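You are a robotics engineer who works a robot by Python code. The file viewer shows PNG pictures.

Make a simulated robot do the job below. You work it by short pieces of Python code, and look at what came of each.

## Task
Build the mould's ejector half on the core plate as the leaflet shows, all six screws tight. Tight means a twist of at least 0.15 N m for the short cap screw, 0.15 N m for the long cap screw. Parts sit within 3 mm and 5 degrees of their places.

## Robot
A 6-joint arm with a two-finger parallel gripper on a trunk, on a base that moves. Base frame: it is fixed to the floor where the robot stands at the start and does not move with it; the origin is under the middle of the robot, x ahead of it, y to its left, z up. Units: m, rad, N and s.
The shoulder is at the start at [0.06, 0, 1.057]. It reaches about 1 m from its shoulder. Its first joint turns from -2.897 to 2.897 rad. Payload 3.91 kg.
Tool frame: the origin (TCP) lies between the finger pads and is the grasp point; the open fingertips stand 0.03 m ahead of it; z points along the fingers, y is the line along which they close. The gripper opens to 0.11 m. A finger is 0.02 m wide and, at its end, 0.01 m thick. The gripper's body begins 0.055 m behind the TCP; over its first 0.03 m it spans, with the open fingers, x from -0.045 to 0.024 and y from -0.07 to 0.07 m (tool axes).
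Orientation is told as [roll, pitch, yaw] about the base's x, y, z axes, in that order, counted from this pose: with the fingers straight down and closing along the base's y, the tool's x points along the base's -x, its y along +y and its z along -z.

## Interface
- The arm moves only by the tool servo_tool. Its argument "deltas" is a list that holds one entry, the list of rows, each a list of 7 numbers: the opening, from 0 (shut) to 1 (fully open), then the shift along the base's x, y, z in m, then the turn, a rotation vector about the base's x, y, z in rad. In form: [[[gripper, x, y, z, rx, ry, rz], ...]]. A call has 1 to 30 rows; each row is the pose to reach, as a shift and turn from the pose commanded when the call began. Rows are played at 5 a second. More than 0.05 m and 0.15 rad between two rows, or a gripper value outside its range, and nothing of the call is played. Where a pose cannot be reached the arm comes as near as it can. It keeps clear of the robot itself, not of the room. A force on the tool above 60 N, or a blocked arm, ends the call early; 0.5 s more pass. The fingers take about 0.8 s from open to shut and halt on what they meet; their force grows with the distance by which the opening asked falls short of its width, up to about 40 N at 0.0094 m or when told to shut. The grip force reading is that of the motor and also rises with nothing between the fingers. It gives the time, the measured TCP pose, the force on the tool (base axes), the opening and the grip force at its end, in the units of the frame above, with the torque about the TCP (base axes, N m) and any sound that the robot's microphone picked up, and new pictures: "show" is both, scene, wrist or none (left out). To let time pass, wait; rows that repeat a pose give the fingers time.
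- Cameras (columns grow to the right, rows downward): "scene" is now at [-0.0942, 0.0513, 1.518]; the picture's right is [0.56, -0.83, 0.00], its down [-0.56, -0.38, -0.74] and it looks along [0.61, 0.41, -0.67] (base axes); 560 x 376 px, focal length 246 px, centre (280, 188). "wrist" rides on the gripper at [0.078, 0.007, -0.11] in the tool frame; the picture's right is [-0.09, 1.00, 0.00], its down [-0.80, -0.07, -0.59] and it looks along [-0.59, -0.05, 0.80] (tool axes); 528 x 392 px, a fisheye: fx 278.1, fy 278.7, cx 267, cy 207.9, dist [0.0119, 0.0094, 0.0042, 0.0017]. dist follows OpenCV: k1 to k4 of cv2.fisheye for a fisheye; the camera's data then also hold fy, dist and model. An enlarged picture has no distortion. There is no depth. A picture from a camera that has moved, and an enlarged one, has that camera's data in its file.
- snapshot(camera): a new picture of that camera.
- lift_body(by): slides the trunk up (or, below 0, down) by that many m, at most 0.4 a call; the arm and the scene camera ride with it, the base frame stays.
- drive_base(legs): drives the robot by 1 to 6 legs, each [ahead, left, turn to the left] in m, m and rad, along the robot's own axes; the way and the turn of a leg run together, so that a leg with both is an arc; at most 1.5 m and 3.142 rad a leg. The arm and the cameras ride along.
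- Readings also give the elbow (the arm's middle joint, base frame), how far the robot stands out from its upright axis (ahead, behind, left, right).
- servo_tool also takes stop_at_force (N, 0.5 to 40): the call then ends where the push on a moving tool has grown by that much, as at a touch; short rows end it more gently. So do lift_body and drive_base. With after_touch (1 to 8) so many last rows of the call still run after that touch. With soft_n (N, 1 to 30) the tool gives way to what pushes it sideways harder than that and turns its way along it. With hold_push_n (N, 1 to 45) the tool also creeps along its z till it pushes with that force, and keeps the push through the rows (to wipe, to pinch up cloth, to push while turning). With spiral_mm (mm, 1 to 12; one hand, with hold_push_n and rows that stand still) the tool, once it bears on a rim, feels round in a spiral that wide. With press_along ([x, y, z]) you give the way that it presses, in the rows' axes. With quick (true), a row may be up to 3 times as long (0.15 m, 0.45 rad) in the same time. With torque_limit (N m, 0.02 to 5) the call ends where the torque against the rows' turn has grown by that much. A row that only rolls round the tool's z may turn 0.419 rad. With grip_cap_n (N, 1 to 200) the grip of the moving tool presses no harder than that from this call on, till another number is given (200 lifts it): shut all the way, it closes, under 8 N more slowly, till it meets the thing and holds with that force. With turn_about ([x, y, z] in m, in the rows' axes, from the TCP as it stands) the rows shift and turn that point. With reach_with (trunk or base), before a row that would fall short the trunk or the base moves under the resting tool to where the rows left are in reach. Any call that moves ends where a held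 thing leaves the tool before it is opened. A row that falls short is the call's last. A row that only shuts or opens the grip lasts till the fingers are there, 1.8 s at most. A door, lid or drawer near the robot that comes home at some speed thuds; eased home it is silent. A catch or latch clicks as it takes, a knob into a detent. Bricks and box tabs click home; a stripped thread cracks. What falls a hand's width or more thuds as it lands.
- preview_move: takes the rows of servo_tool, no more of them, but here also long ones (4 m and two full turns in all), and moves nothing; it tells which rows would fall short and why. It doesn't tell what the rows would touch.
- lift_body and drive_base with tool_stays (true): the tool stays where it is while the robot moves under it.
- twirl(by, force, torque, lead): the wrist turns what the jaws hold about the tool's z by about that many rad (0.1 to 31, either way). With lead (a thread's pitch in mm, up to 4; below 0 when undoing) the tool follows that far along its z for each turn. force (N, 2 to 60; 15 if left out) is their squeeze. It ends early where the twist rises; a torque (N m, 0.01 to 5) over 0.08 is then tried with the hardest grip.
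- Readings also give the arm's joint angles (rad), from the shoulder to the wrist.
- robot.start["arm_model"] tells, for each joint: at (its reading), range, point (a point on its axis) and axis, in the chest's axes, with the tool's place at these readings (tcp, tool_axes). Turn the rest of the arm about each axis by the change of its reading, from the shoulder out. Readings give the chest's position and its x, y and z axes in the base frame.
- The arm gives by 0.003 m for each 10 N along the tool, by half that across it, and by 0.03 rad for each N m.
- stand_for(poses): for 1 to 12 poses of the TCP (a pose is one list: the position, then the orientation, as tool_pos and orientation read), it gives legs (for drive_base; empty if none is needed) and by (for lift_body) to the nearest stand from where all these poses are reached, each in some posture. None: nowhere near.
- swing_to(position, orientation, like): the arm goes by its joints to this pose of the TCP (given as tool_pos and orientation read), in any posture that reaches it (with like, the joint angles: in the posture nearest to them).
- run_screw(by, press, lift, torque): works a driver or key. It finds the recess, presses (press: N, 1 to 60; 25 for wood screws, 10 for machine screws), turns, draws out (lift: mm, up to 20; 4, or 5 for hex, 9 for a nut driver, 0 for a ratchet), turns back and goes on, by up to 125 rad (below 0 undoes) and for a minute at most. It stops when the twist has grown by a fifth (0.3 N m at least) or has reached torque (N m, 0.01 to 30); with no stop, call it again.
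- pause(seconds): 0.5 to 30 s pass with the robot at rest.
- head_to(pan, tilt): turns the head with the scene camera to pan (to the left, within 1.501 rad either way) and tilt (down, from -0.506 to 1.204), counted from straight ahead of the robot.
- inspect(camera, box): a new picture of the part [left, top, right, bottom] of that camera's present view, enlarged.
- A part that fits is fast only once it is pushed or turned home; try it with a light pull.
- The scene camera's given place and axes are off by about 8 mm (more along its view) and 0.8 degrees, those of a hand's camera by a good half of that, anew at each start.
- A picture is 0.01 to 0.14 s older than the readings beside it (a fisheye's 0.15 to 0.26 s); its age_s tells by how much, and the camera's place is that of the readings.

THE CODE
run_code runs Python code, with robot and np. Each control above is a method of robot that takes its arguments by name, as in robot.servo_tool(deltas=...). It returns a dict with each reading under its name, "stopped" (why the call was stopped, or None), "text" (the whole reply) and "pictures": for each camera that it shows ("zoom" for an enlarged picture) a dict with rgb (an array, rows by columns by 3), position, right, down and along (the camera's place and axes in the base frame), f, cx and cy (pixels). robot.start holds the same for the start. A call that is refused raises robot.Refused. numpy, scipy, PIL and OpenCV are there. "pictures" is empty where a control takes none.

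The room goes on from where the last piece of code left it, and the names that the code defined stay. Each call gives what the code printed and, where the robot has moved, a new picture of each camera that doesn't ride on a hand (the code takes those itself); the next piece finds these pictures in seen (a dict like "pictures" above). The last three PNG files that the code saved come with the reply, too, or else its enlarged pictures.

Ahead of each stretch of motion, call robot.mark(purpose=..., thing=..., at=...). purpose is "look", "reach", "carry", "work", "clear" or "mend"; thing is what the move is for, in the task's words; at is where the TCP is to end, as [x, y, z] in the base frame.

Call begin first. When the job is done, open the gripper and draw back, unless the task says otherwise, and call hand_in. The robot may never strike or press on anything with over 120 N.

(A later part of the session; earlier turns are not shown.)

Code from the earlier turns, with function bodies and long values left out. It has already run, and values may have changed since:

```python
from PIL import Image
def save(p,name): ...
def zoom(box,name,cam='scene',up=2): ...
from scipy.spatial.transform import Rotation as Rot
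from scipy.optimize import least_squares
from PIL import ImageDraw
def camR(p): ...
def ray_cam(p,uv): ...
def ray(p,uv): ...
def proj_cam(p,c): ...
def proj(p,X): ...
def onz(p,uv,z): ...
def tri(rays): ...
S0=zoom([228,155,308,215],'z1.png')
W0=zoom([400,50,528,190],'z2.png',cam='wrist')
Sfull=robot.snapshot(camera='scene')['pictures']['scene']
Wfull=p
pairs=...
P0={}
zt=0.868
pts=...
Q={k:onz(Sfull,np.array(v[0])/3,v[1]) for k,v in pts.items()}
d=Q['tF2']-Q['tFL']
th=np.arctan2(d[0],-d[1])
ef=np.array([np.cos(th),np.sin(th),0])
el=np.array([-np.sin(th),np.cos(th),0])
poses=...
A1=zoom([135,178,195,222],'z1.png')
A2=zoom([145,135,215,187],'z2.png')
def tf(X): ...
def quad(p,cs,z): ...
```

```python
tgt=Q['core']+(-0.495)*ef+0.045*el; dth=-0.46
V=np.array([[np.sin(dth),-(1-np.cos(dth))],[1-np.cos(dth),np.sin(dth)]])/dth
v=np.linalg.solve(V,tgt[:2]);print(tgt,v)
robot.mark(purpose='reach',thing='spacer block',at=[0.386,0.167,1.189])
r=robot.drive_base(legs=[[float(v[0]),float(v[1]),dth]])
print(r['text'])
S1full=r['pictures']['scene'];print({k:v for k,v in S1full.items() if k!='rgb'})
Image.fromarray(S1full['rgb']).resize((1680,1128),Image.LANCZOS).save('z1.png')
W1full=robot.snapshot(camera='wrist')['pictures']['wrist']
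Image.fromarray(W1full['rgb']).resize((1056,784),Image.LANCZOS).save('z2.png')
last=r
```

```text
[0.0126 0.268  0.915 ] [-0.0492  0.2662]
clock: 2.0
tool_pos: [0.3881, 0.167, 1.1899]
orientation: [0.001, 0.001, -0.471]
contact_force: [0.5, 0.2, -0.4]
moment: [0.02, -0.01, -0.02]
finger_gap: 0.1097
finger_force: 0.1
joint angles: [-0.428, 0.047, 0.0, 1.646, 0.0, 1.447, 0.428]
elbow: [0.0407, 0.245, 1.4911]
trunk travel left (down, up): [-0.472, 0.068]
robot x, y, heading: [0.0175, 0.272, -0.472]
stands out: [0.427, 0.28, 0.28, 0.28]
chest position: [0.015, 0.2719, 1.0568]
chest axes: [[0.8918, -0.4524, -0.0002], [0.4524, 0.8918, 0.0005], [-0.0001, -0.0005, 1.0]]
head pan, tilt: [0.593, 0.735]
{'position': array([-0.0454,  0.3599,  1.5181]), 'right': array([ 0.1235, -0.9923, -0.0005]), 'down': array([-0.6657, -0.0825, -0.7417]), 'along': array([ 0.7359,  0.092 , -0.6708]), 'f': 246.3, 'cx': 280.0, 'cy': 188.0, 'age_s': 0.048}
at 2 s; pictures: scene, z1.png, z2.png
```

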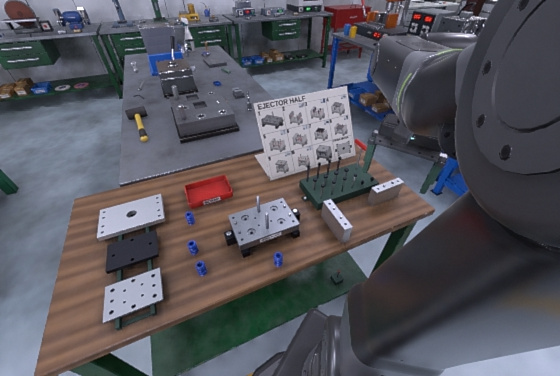

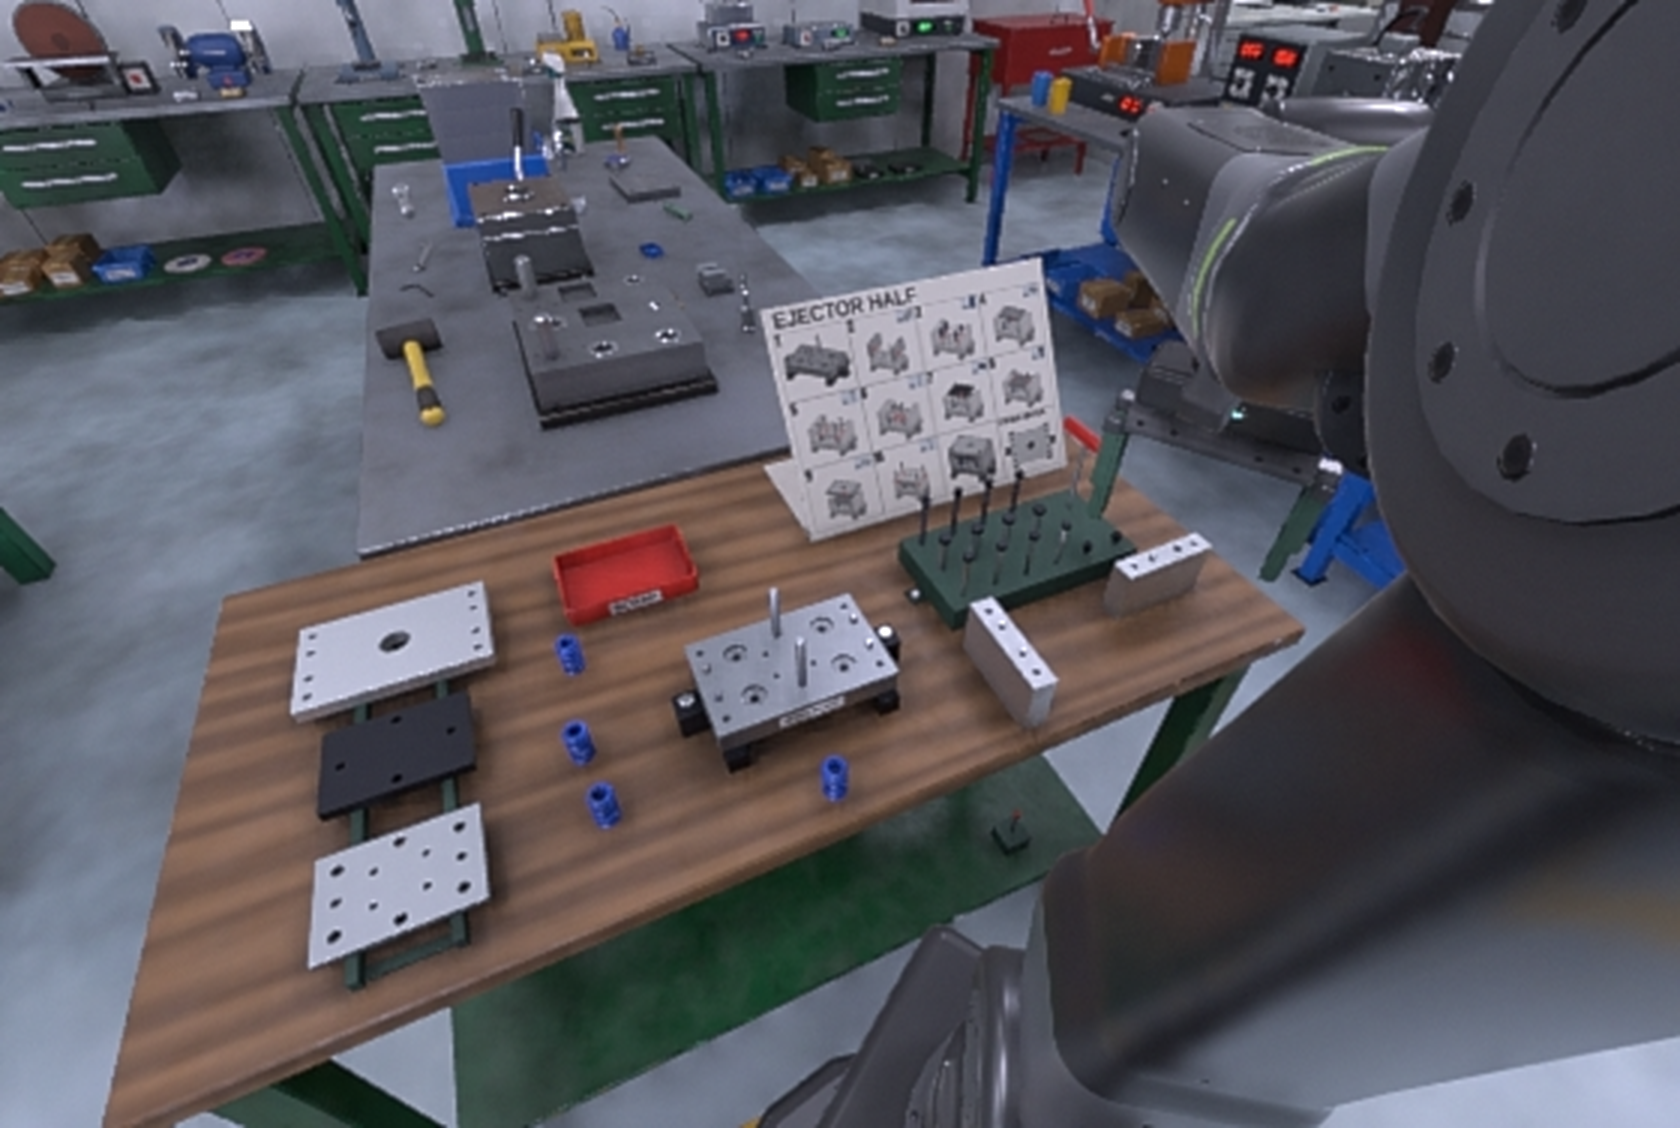

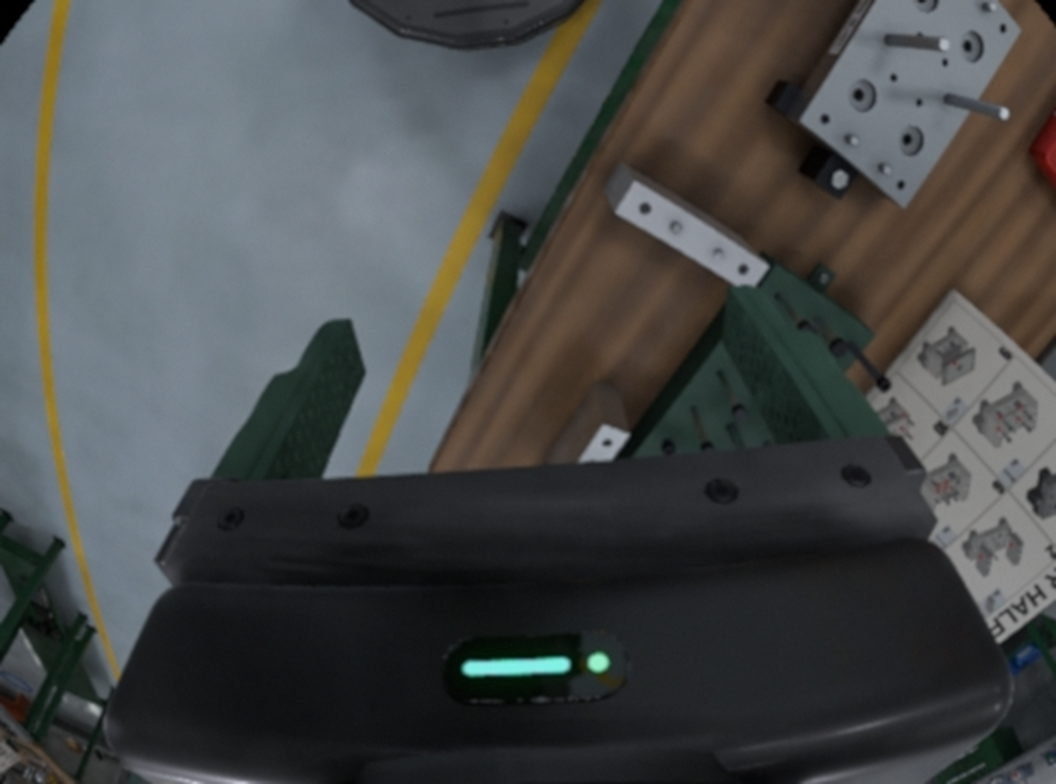

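```python
zoom([305,88,355,122],'z1.png');zoom([308,112,360,147],'z2.png');zoom([312,132,372,172],'z3.png')
```

```text
at 2 s; pictures: z1.png, z2.png, z3.png
```

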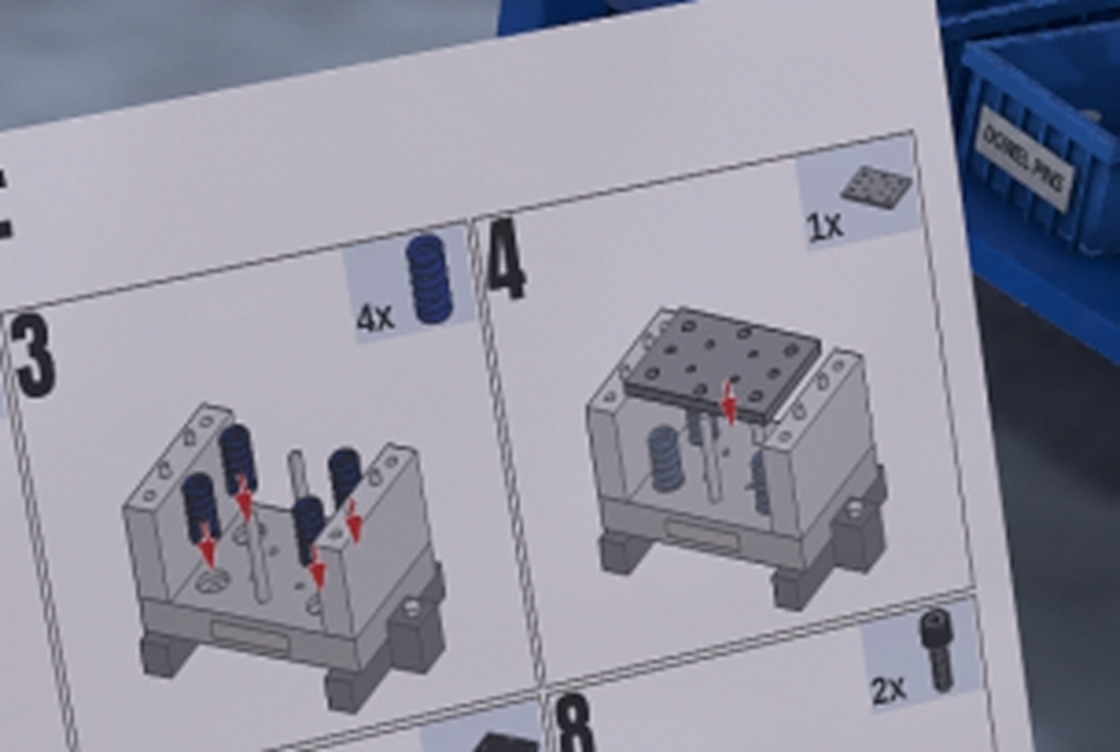

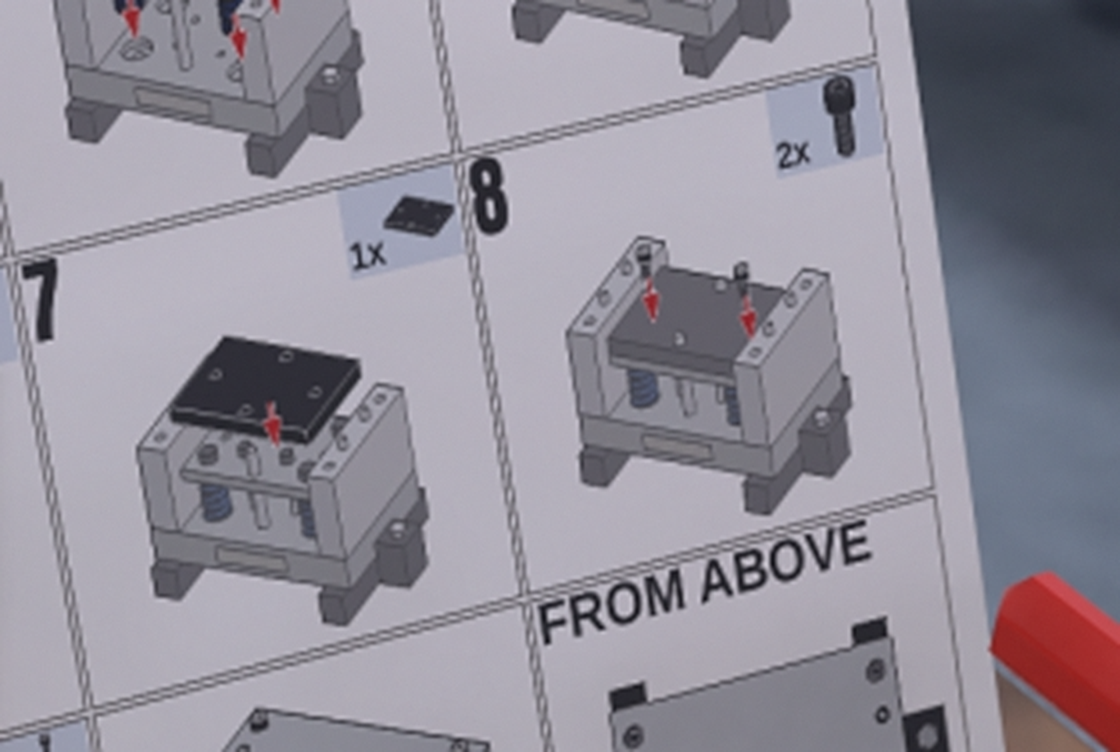

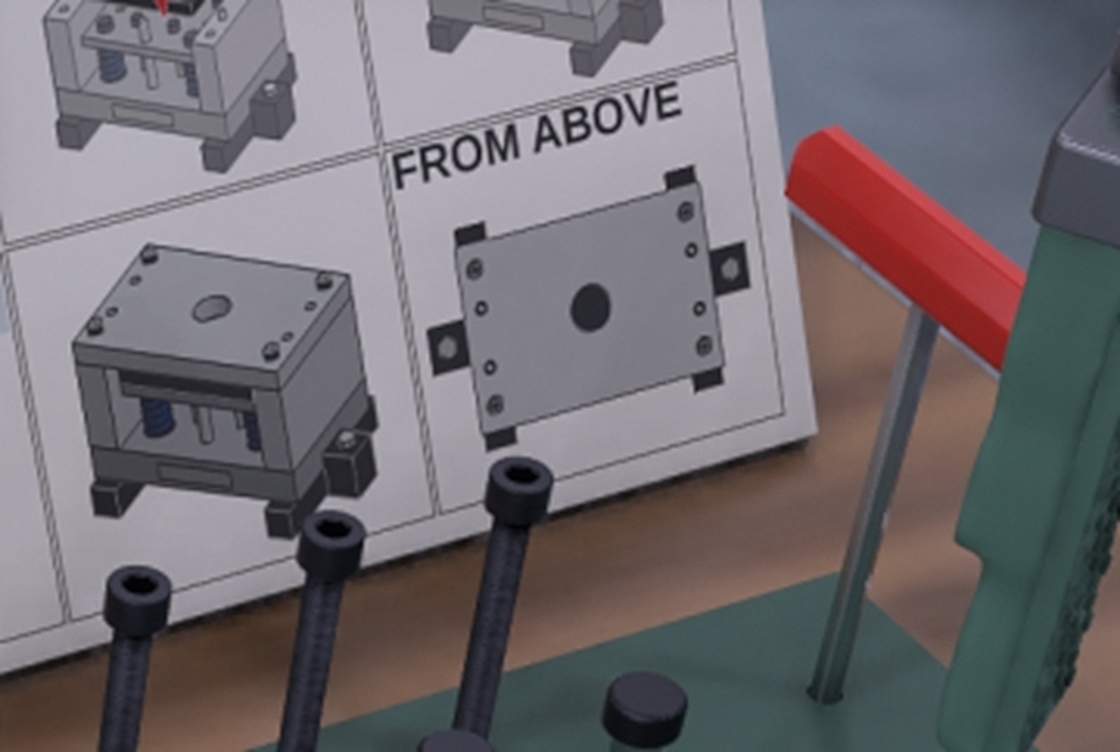

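```python
def info(p): print({k:v for k,v in p.items() if k!='rgb'},p['rgb'].shape)
info(W1full);info(Wfull)
for i in range(3):
    rr=robot.snapshot(camera='wrist'); print(repr(rr['pictures']['wrist']['position']), repr(rr['pictures']['wrist']['right']), [k for k in rr.keys()])
print(rr['text'])
print(repr(last['tool_pos']),repr(last['orientation']))
S1=zoom([220,192,304,260],'z1.png')
W1=zoom([380,0,515,110],'z2.png',cam='wrist')
W1r=zoom([295,70,395,150],'z3.png',cam='wrist')
info(S1);info(W1);info(W1r)
```

```text
{'position': array([0.3222, 0.2075, 1.2989]), 'right': array([ 0.5296,  0.8483, -0.0009]), 'down': array([ 0.682 , -0.4251,  0.5951]), 'along': array([ 0.5044, -0.3158, -0.8036]), 'f': 278.1, 'cx': 267.0, 'cy': 207.9, 'fy': 278.7, 'dist': array([0.0119, 0.0094, 0.0042, 0.0017]), 'model': 'fisheye', 'age_s': 0.224} (392, 528, 3)
{'position': array([0.3023, 0.0835, 1.3009]), 'right': array([ 0.0877,  0.9961, -0.0005]), 'down': array([ 0.8001, -0.0702,  0.5958]), 'along': array([ 0.5933, -0.0527, -0.8032]), 'f': 278.1, 'cx': 267.0, 'cy': 207.9, 'fy': 278.7, 'dist': array([0.0119, 0.0094, 0.0042, 0.0017]), 'model': 'fisheye', 'age_s': 0.198} (392, 528, 3)
array([0.3222, 0.2075, 1.2989]) array([ 0.5296,  0.8483, -0.0009]) ['stopped', 'text', 'taken', 'pictures']
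array([0.3222, 0.2075, 1.2989]) array([ 0.5296,  0.8483, -0.0009]) ['stopped', 'text', 'taken', 'pictures']
array([0.3222, 0.2075, 1.2989]) array([ 0.5296,  0.8483, -0.0009]) ['stopped', 'text', 'taken', 'pictures']
taken
[0.3881, 0.167, 1.1899] [0.001, 0.001, -0.471]
{'position': array([-0.0454,  0.3599,  1.5181]), 'right': array([ 0.1235, -0.9923, -0.0005]), 'down': array([-0.6657, -0.0825, -0.7417]), 'along': array([ 0.7359,  0.092 , -0.6708]), 'f': 1361.7, 'cx': 379.5, 'cy': -22.1, 'age_s': 0.048} (376, 560, 3)
{'position': array([0.3222, 0.2075, 1.2989]), 'right': array([ 0.5296,  0.8483, -0.0009]), 'down': array([ 0.682 , -0.4251,  0.5951]), 'along': array([ 0.5044, -0.3158, -0.8036]), 'f': 471.1, 'cx': -211.3, 'cy': 664.1, 'age_s': 0.224} (528, 528, 3)
{'position': array([0.3222, 0.2075, 1.2989]), 'right': array([ 0.5296,  0.8483, -0.0009]), 'down': array([ 0.682 , -0.4251,  0.5951]), 'along': array([ 0.5044, -0.3158, -0.8036]), 'f': 1206.6, 'cx': -124.0, 'cy': 741.5, 'age_s': 0.224} (528, 528, 3)
at 2 s; pictures: z1.png, z2.png, z3.png
```

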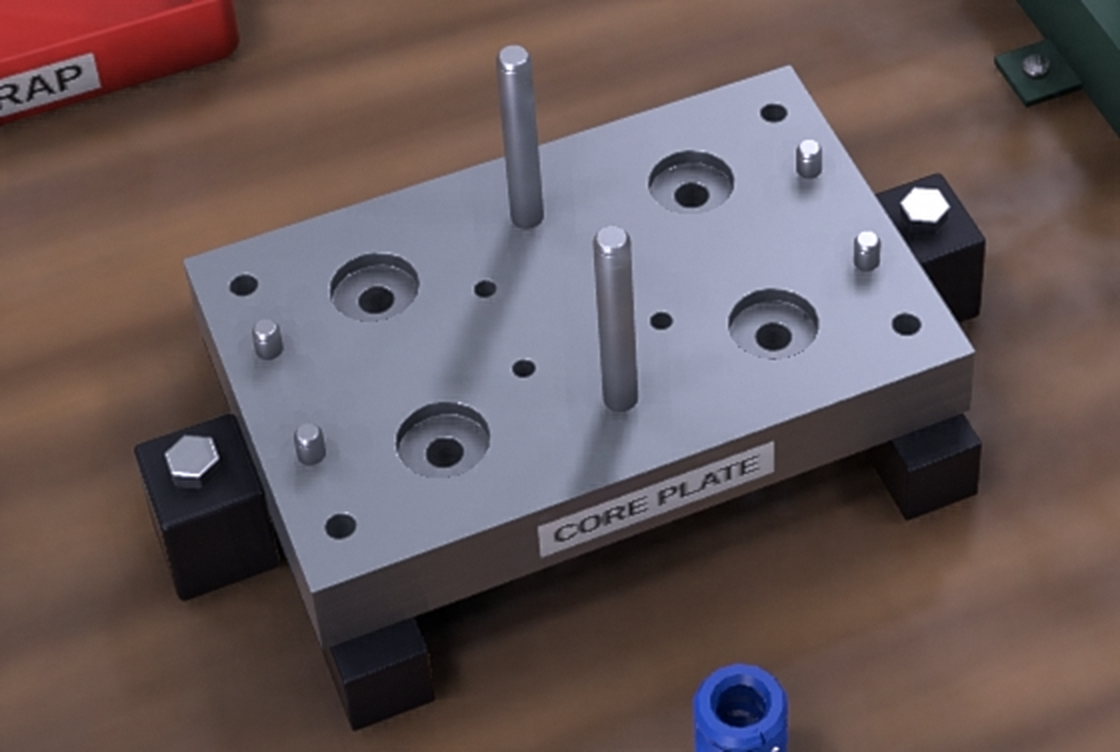

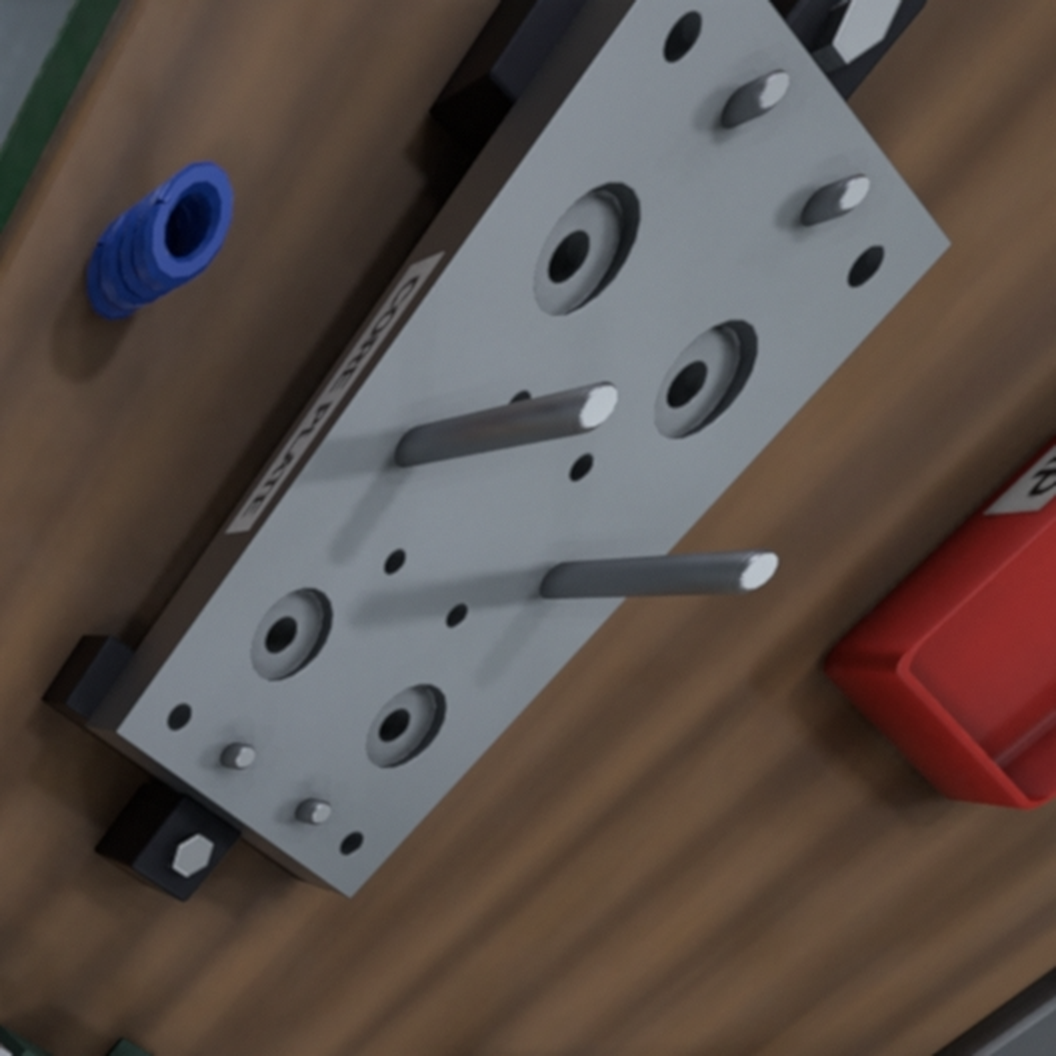

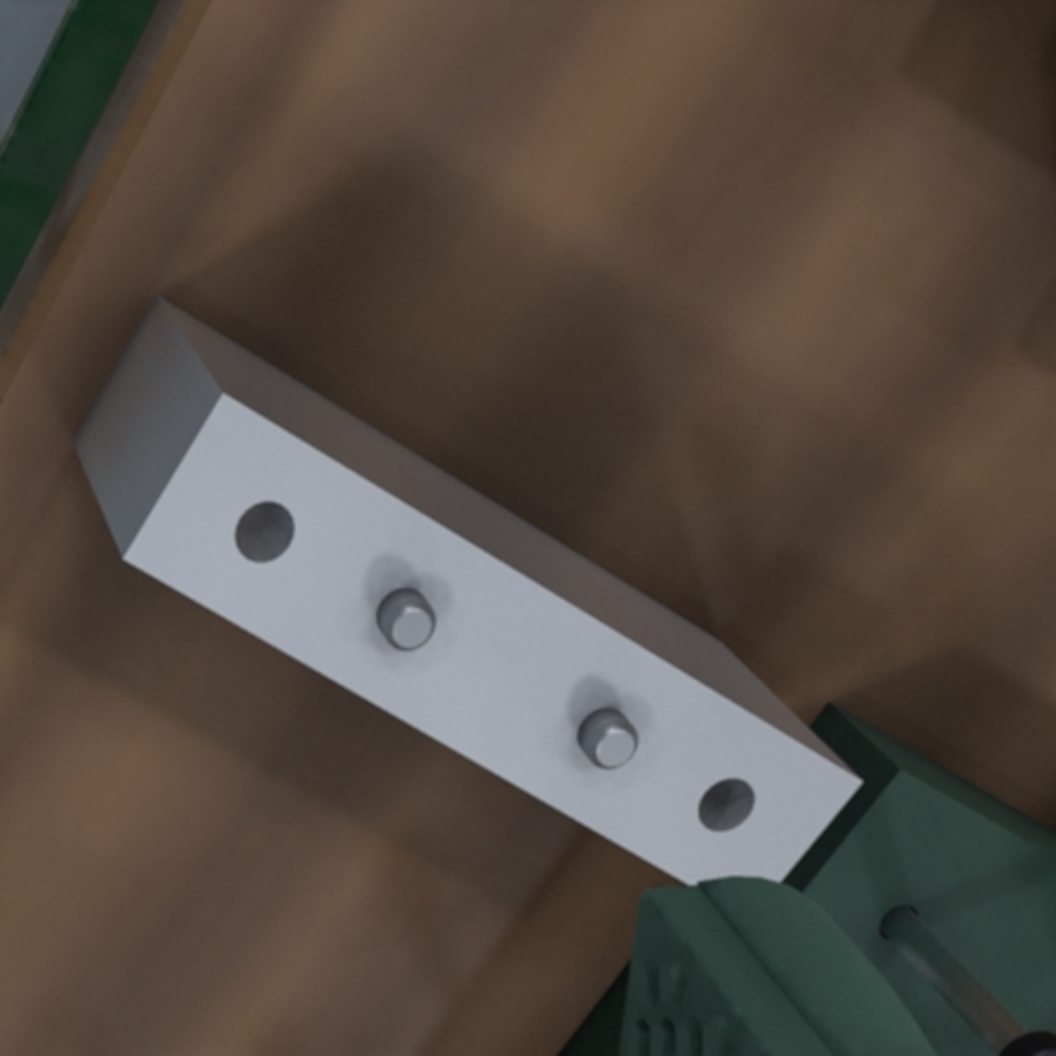

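```python
from scipy.ndimage import map_coordinates, gaussian_filter
def Rz(a): return np.array([[np.cos(a),-np.sin(a),0],[np.sin(a),np.cos(a),0],[0,0,1]])
def rv(v): return Rot.from_rotvec(v).as_matrix()
def corr(p,m,n=np.zeros(6)):
    # m: mount error in camera axes (t,r); n: per-picture noise in base axes
    R=camR(p); q=dict(p); q['position']=np.array(p['position'])+R@m[:3]+n[:3]
    R2=rv(n[3:])@R@rv(m[3:]); q['right'],q['down'],q['along']=R2.T; return q
G=dict(a=0.064,b=0.098,sa=0.047,sb=0.085,da=0.02,dh=0.010,pa=0.03,pb=0.052,pd=0.005,ea=0.016,eb=0.021,ga=0.038,gh=0.068,T=0.025)
def corepts(G):
    P={}
    for nf,sf in (('F',-1),('B',1)):
        P['g'+nf]=[sf*G['ga'],0,G['gh']]
        for nl,sl in (('L',1),('R',-1)):
            k=nf+nl
            P[k]=[sf*G['a'],sl*G['b'],0];P['h'+k]=[sf*G['sa'],sl*G['sb'],0];P['d'+k]=[sf*G['da'],sl*G['sb'],G['dh']]
            P['p'+k]=[sf*G['pa'],sl*G['pb'],-G['pd']];P['e'+k]=[sf*G['ea'],sl*G['eb'],0];P['b'+k]=[sf*G['a'],sl*G['b'],-G['T']]
    return {k:np.array(v) for k,v in P.items()}
obs=[(S0,'s',{'FL':(195,472),'FR':(885,494),'BR':(887,212),'BL':(261,195),'hFL':(249,432),'hFR':(837,452),'hBR':(842,245),'hBL':(296,229),'gF':(536,240),'gB':(559,77),'pFL':(377,413),'pFR':(718,425),'pBR':(728,291),'pBL':(403,281),'eFL':(480,370),'eFR':(623,374),'eBR':(630,303),'eBL':(491,299),'dFL':(260,346),'dBL':(281,259),'dFR':(840,365),'dBR':(842,275),'bFR':(881,559)}),
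(W0,'w',{'FL':(877,298),'FR':(219,672),'BR':(289,906),'BL':(858,631),'hFL':(821,379),'hFR':(266,688),'hBR':(314,862),'hBL':(813,615),'gF':(703,616),'gB':(708,797),'pFL':(678,488),'pFR':(362,662),'pBR':(387,782),'eFR':(465,651),'eBR':(476,718),'eBL':(603,654),'dFL':(848,454),'dBL':(842,557),'dFR':(296,748),'dBR':(317,824)}),
(S1,'s',{'FL':(312,592),'FR':(974,351),'BR':(790,65),'BL':(184,260),'hFL':(341,526),'hFR':(906,324),'hBR':(774,112),'hBL':(244,284),'gF':(611,237),'gB':(513,55),'pFL':(444,452),'pFR':(772,336),'pBR':(691,194),'pBL':(376,299),'eFL':(524,368),'eFR':(661,320),'eBL':(485,288),'dFL':(307,430),'dBL':(265,326),'dFR':(868,238),'dBR':(809,146),'bFR':(969,411),'bFL':(326,648)}),
(W1,'w',{'FR':(118,733),'BR':(351,898),'BL':(951,243),'hFL':(682,37),'hFR':(179,716),'hBR':(351,843),'hBL':(866,266),'gF':(598,405),'gB':(759,571),'pFL':(568,256),'pFR':(280,635),'pBR':(394,725),'pBL':(687,384),'eFR':(395,561),'eBR':(456,615),'eBL':(581,467),'dFL':(774,90),'dBL':(854,191),'dFR':(244,756),'dBR':(320,812)})]
gk=list(G.keys())
def unpack(x):
    return x[:4],x[4:10],x[10:16],dict(zip(gk,x[16:16+len(gk)])),x[16+len(gk):].reshape(-1,6)
def res(x):
    c,ms,mw,g,N=unpack(x);P=corepts(g);out=[]
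    for (p,t,o),n in zip(obs,N):
        q=corr(p,ms if t=='s' else mw,n)
        X=np.array([c[:3]+Rz(c[3])@P[k] for k in o]);out.append((proj(q,X)-np.array(list(o.values()))/2).ravel()/0.4)
    out+=[ms[:3]/0.006,ms[3:]/0.009,mw[:3]/0.003,mw[3:]/0.005,(N[:,:3]/0.001).ravel(),(N[:,3:]/0.001).ravel()]
    return np.concatenate(out)
x0=np.r_[0.455,0.48,0.915,0.53,np.zeros(12),list(G.values()),np.zeros(24)]
s=least_squares(res,x0,x_scale=0.001);c,ms,mw,g,N=unpack(s.x)
cov=np.linalg.inv(s.jac.T@s.jac);sd=np.sqrt(np.diag(cov))
print('core',c,sd[:4]);print('ms',ms,sd[4:10]);print('mw',mw,sd[10:16]);print({k:round(v*1000,2) for k,v in g.items()},sd[16:18]);print(N);print(np.std(s.fun[:-36])*0.4)
```

```text
core [0.4515 0.475  0.8987 0.5473] [0.0023 0.0035 0.0047 0.004 ]
ms [ 0.0016  0.0083  0.0077 -0.0125 -0.0014 -0.0002] [0.0034 0.0031 0.0045 0.0016 0.0031 0.0028]
mw [-0.0016 -0.0002 -0.0037 -0.001   0.0004  0.0026] [0.0019 0.0024 0.0025 0.0012 0.0025 0.0033]
{'a': np.float64(62.73), 'b': np.float64(97.79), 'sa': np.float64(46.0), 'sb': np.float64(84.47), 'da': np.float64(19.87), 'dh': np.float64(9.66), 'pa': np.float64(30.04), 'pb': np.float64(50.02), 'pd': np.float64(6.04), 'ea': np.float64(16.01), 'eb': np.float64(20.97), 'ga': np.float64(37.04), 'gh': np.float64(67.62), 'T': np.float64(26.91)} [0.0005 0.0008]
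[[ 0.      0.0006 -0.0004  0.0004  0.0001 -0.0001]
 [ 0.0003 -0.0012 -0.     -0.0003  0.0003  0.0001]
 [-0.0003 -0.0006  0.0001 -0.0004  0.0003  0.0002]
 [ 0.      0.0012  0.0003  0.0001 -0.0005 -0.0002]]
0.3625722545505792
at 2 s; pictures: none, as the robot has not moved
```

```python
def gray(p):
    if 'g' not in p: p['g']=gaussian_filter(np.asarray(p['rgb']).astype(float),(0.6,0.6,0))
    return p['g']
def circ(c,r,pol=0,n=24,a0=0,a1=2*np.pi):
    a=a0+(a1-a0)*(np.arange(n)+0.5)/n; d=np.stack([np.cos(a),np.sin(a),0*a],1)
    X=np.array(c)+r*d; T=np.stack([-np.sin(a),np.cos(a),0*a],1)
    return np.c_[X,T,d,np.full(n,pol)]
def seg(p0,p1,pol=0,out=(0,0,0),n=16,m=0.04):
    p0=np.array(p0,float);p1=np.array(p1,float);t=np.linspace(m,1-m,n)[:,None]
    return np.c_[p0+t*(p1-p0),np.tile((p1-p0)/np.linalg.norm(p1-p0),(n,1)),np.tile(out,(n,1)),np.full(n,pol)]
def cyl(p0,p1,r,cam,pol=0,n=12,sides=(1,-1)):
    p0=np.array(p0,float);p1=np.array(p1,float);ax=(p1-p0)/np.linalg.norm(p1-p0)
    w=np.array(cam)-p0;w=w-ax*(w@ax);D=np.linalg.norm(w);w/=D;s=np.cross(ax,w);k=min(r/D,0.99);o=[]
    for sg in sides:
        d=k*w+sg*np.sqrt(1-k*k)*s;o.append(seg(p0+r*d,p1+r*d,pol,d,n,0.0))
    return np.vstack(o)
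def rect(a,b,z,pol=0,n=16,c=(0,0)):
    x,y=c
    return np.vstack([seg((x-a,y-b,z),(x-a,y+b,z),pol,(-1,0,0),n),seg((x+a,y-b,z),(x+a,y+b,z),pol,(1,0,0),n),seg((x-a,y-b,z),(x+a,y-b,z),pol,(0,-1,0),n),seg((x-a,y+b,z),(x+a,y+b,z),pol,(0,1,0),n)])
def xf(M,t,R):
    M=M.copy();M[:,:3]=M[:,:3]@R.T+t;M[:,3:6]=M[:,3:6]@R.T;M[:,6:9]=M[:,6:9]@R.T;return M
def esearch(q,M,s,thr=2.5):
    g=gray(q);uv=proj(q,M[:,:3]);t=proj(q,M[:,:3]+1e-4*M[:,3:6])-uv;t/=np.linalg.norm(t,axis=1)[:,None]+1e-12
    nr=np.stack([-t[:,1],t[:,0]],1);o=proj(q,M[:,:3]+1e-4*M[:,6:9])-uv
    nr*=np.where((o*nr).sum(1)<0,-1,1)[:,None]
    k=np.arange(-s-1,s+1.01,0.25);pr=0
    for dt in (-1,0,1):
        P=uv[:,None]+k[None,:,None]*nr[:,None]+dt*t[:,None]
        pr=pr+np.stack([map_coordinates(g[...,ch],[P[...,1]-0.5,P[...,0]-0.5],order=1,mode='nearest') for ch in range(3)],-1)/3
    d=(pr[:,8:]-pr[:,:-8])/2;kk=k[4:-4];pol=M[:,9][:,None]
    sc=np.where(pol==0,np.sqrt((d**2).mean(-1)),d.mean(-1)*pol)
    ii=np.argmax(sc*(1-0.35*(kk/s)**2),1);off=np.zeros(len(M));st=np.zeros(len(M))
    for j,i in enumerate(ii):
        row=sc[j]
        while 0<i<len(kk)-1 and max(row[i-1],row[i+1])>row[i]: i+=1 if row[i+1]>row[i-1] else -1
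        if i<=0 or i>=len(kk)-1: continue
        a,b=max(i-4,0),min(i+5,len(kk));w=np.clip(row[a:b]-0.7*row[i],0,None)
        if w.sum()>0: off[j]=(w*kk[a:b]).sum()/w.sum();st[j]=row[i]
    H,W=g.shape[:2];ok=(st>thr)&(uv[:,0]>3)&(uv[:,0]<W-3)&(uv[:,1]>3)&(uv[:,1]<H-3)
    if 'mask' in q: ok&=q['mask'](M[:,:3],uv)
    return uv+off[:,None]*nr,nr,ok
def efit(fn,x0,steps=(10,6,3,2),prior=None,sig=0.4,thr=2.5,verbose=True):
    x=np.array(x0,float)
    for s in steps:
        V=fn(x);A=[esearch(q,M,s,thr) for q,M in V]
        def rs(x):
            o=[]
            for (q,M),(tg,nr,ok) in zip(fn(x),A):
                e=((proj(q,M[:,:3])-tg)*nr).sum(1)[ok]/sig;c=max(1.0,s/4/sig)
                o.append(np.sign(e)*c*np.sqrt(np.log1p((e/c)**2)))
            if prior: o.append(prior(x))
            return np.concatenate(o)
        so=least_squares(rs,x,x_scale=1e-3,diff_step=None,max_nfev=30);x=so.x
    e=np.concatenate([((proj(q,M[:,:3])-tg)*nr).sum(1)[ok] for (q,M),(tg,nr,ok) in zip(fn(x),A)])
    sd=np.sqrt(np.abs(np.diag(np.linalg.pinv(so.jac.T@so.jac))))
    if verbose: print('  fit n=%d/%d inl=%d med=%.2fpx'%(len(e),sum(len(a[2]) for a in A),(abs(e)<0.8).sum(),np.median(abs(e))))
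    efit.V=fn(x);efit.A=A;efit.sd=sd
    return x
def draw(q,M,name,up=2,ok=None,extra=None,crop=None):
    im=Image.fromarray(np.asarray(q['rgb']).astype(np.uint8));im=im.resize((im.width*up,im.height*up),Image.LANCZOS);d=ImageDraw.Draw(im)
    if M is not None:
        for j,(u,v) in enumerate(proj(q,M[:,:3])*up):
            if np.isfinite(u) and abs(u)<1e4 and abs(v)<1e4: d.ellipse([u-1,v-1,u+1,v+1],fill=(0,255,0) if ok is None or ok[j] else (255,0,0))
    if extra is not None:
        for u,v in proj(q,np.atleast_2d(extra)[:,:3])*up:
            if np.isfinite(u) and abs(u)<1e4 and abs(v)<1e4: d.ellipse([u-1,v-1,u+1,v+1],fill=(255,255,0))
    if crop: im=im.crop(crop)
    im.save(name)
def show(i,name,**k): draw(efit.V[i][0],efit.V[i][1],name,ok=efit.A[i][2],**k)
MS,MW=ms.copy(),mw.copy();N0=N.copy();C0=c.copy()
S1r1=zoom([315,194,360,248],'z1.png');S1r2=zoom([362,172,410,210],'z2.png');S1k=zoom([297,152,383,212],'z3.png')
S1s=zoom([178,206,218,282],'t.png');S1s4=zoom([258,240,300,272],'t.png');S1ret=zoom([98,262,170,330],'t.png');S1ej=zoom([100,226,165,278],'t.png');S1cl=zoom([92,188,170,246],'t.png');S1key=zoom([340,135,385,175],'t.png')
```

```text
at 2 s; pictures: z2.png, z3.png, t.png
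```

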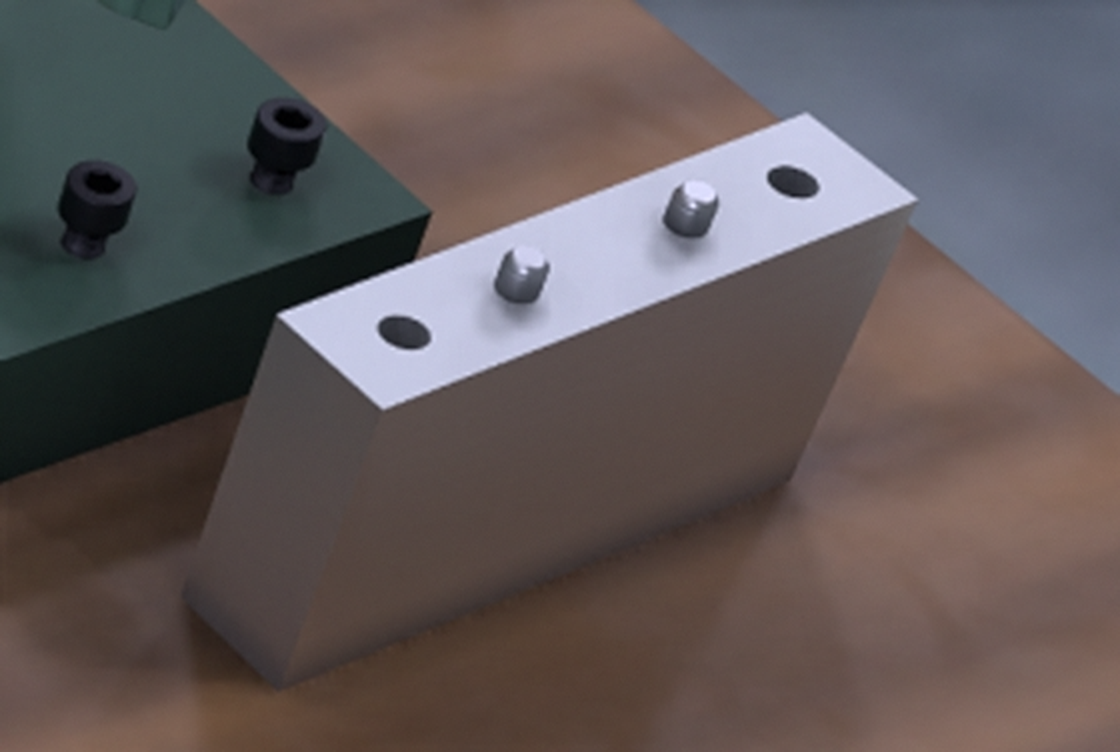

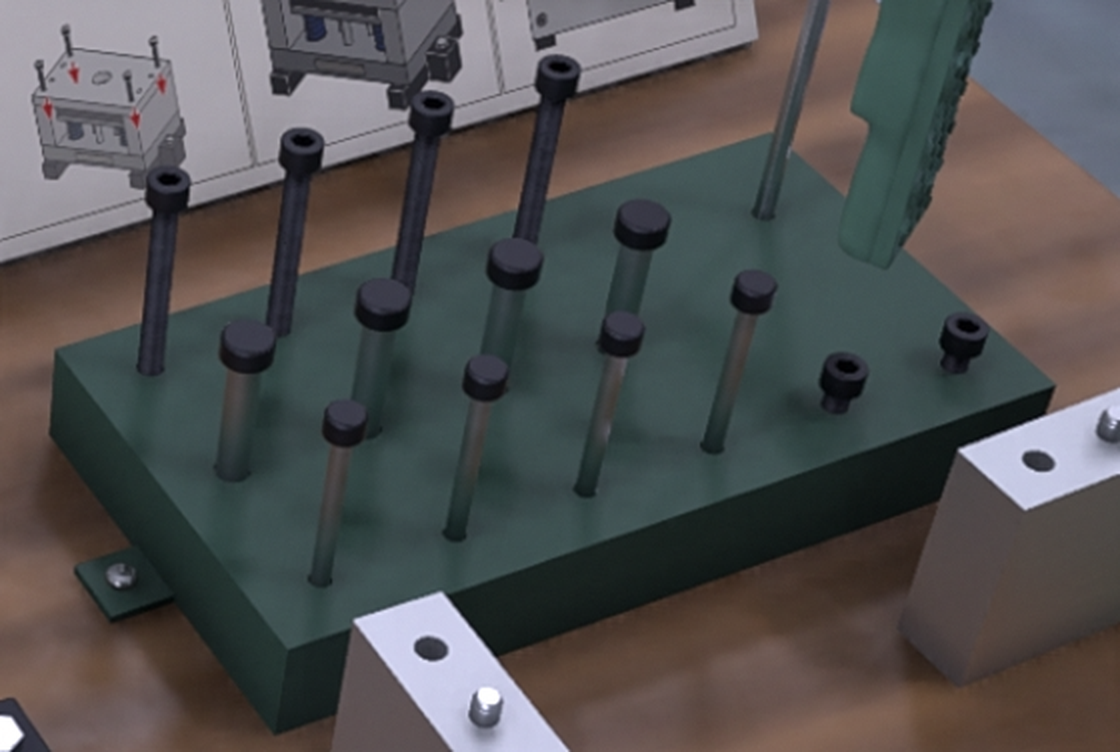

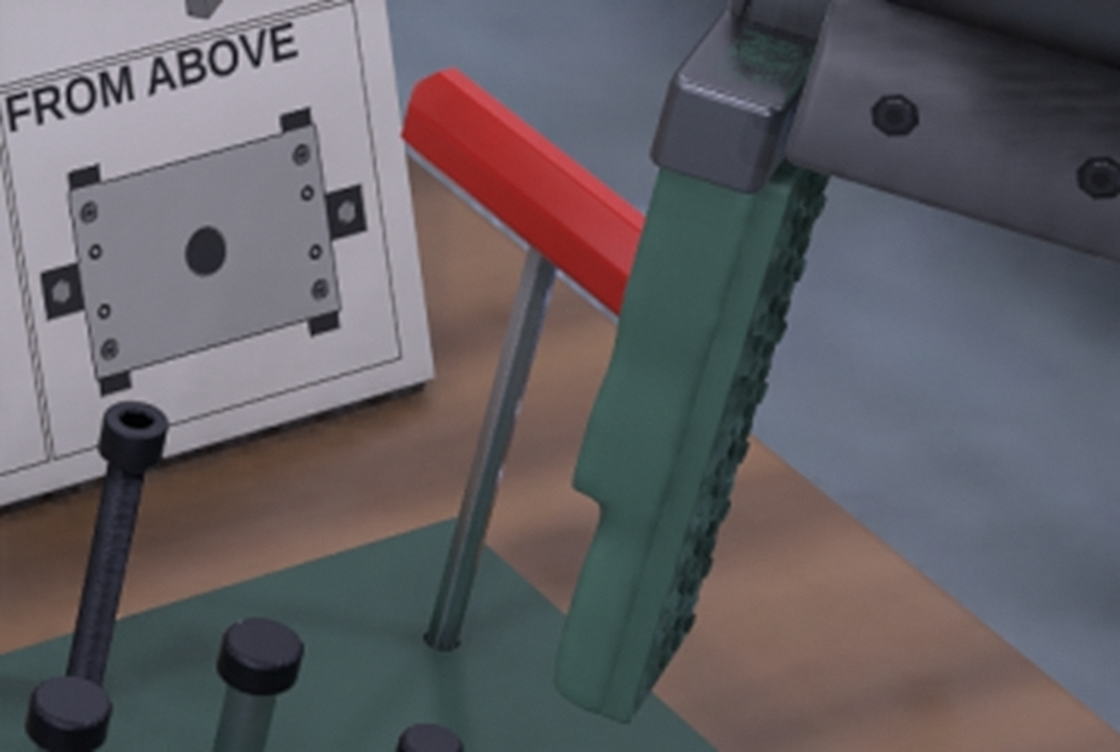

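```python
G=dict(a=0.0627,b=0.0978,sa=0.046,sb=0.0845,sr=0.004,da=0.02,dr=0.004,pa=0.03,pb=0.05,pd=0.006,pr=0.0045,pR=0.0125,ea=0.016,eb=0.021,er=0.003,ga=0.037,gr=0.0048)
gk=list(G.keys())
def coremodel(G,cam,parts='oshpPegd',sides=(1,-1)):
    o=[]
    if 'o' in parts:o.append(rect(G['a'],G['b'],0,0,24))
    for sf in (1,-1):
        if 'g' in parts:o.append(cyl((sf*G['ga'],0,0.005),(sf*G['ga'],0,0.062),G['gr'],cam,0,14))
        for sl in (1,-1):
            if sl in sides:
                if 's' in parts:o.append(circ((sf*G['sa'],sl*G['sb'],0),G['sr'],1,16))
                if 'd' in parts:o.append(cyl((sf*G['da'],sl*G['sb'],0.001),(sf*G['da'],sl*G['sb'],0.007),G['dr'],cam,0,3))
            if 'p' in parts:o.append(circ((sf*G['pa'],sl*G['pb'],-G['pd']),G['pr'],1,16))
            if 'P' in parts:o.append(circ((sf*G['pa'],sl*G['pb'],0),G['pR'],1,24))
            if 'e' in parts:o.append(circ((sf*G['ea'],sl*G['eb'],0),G['er'],1,12))
    return np.vstack(o)
views=[(S0,'s'),(W0,'w'),(S1,'s'),(W1,'w')]
def fn(x):
    c,ms,mw,g,N=unpack(x);V=[]
    for (p,t),n in zip(views,N):
        gray(p);q=corr(p,ms if t=='s' else mw,n);R=Rz(c[3])
        V.append((q,xf(coremodel(g,R.T@(q['position']-c[:3])),c[:3],R)))
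    return V
def pri(x):
    c,ms,mw,g,N=unpack(x)
    return np.concatenate([ms[:3]/0.006,ms[3:]/0.009,mw[:3]/0.003,mw[3:]/0.005,(N[:,:3]/0.001).ravel(),(N[:,3:]/0.001).ravel(),[(g['pb']-0.05)/0.00003]])
x=efit(fn,np.r_[C0,MS,MW,list(G.values()),N0.ravel()],steps=(3,2,2),prior=pri)
c,ms,mw,g,N=unpack(x);print(c,ms,mw);print({k:round(float(v*1000),2) for k,v in g.items()})
show(2,'z1.png');show(3,'z2.png')
MS,MW,N0,C0=ms.copy(),mw.copy(),N.copy(),c.copy()
qs=corr(S1r1,MS,N0[2]);qw=corr(W1r,MW,N0[3])
Image.fromarray(S1r1['rgb']).resize((1120,752),Image.LANCZOS).save('z3.png')
```

```text
fit n=1695/1792 inl=1671 med=0.11px
[0.4524 0.4755 0.8997 0.547 ] [ 0.0024  0.0085  0.0078 -0.0103 -0.0024  0.    ] [-0.0023 -0.0008 -0.0042 -0.003   0.0019  0.0048]
{'a': 63.16, 'b': 98.06, 'sa': 46.04, 'sb': 84.52, 'sr': 3.94, 'da': 20.0, 'dr': 3.99, 'pa': 30.03, 'pb': 50.0, 'pd': 5.98, 'pr': 5.02, 'pR': 12.9, 'ea': 16.02, 'eb': 21.0, 'er': 3.03, 'ga': 37.02, 'gr': 4.92}
at 2 s; pictures: z1.png, z2.png, z3.png
```

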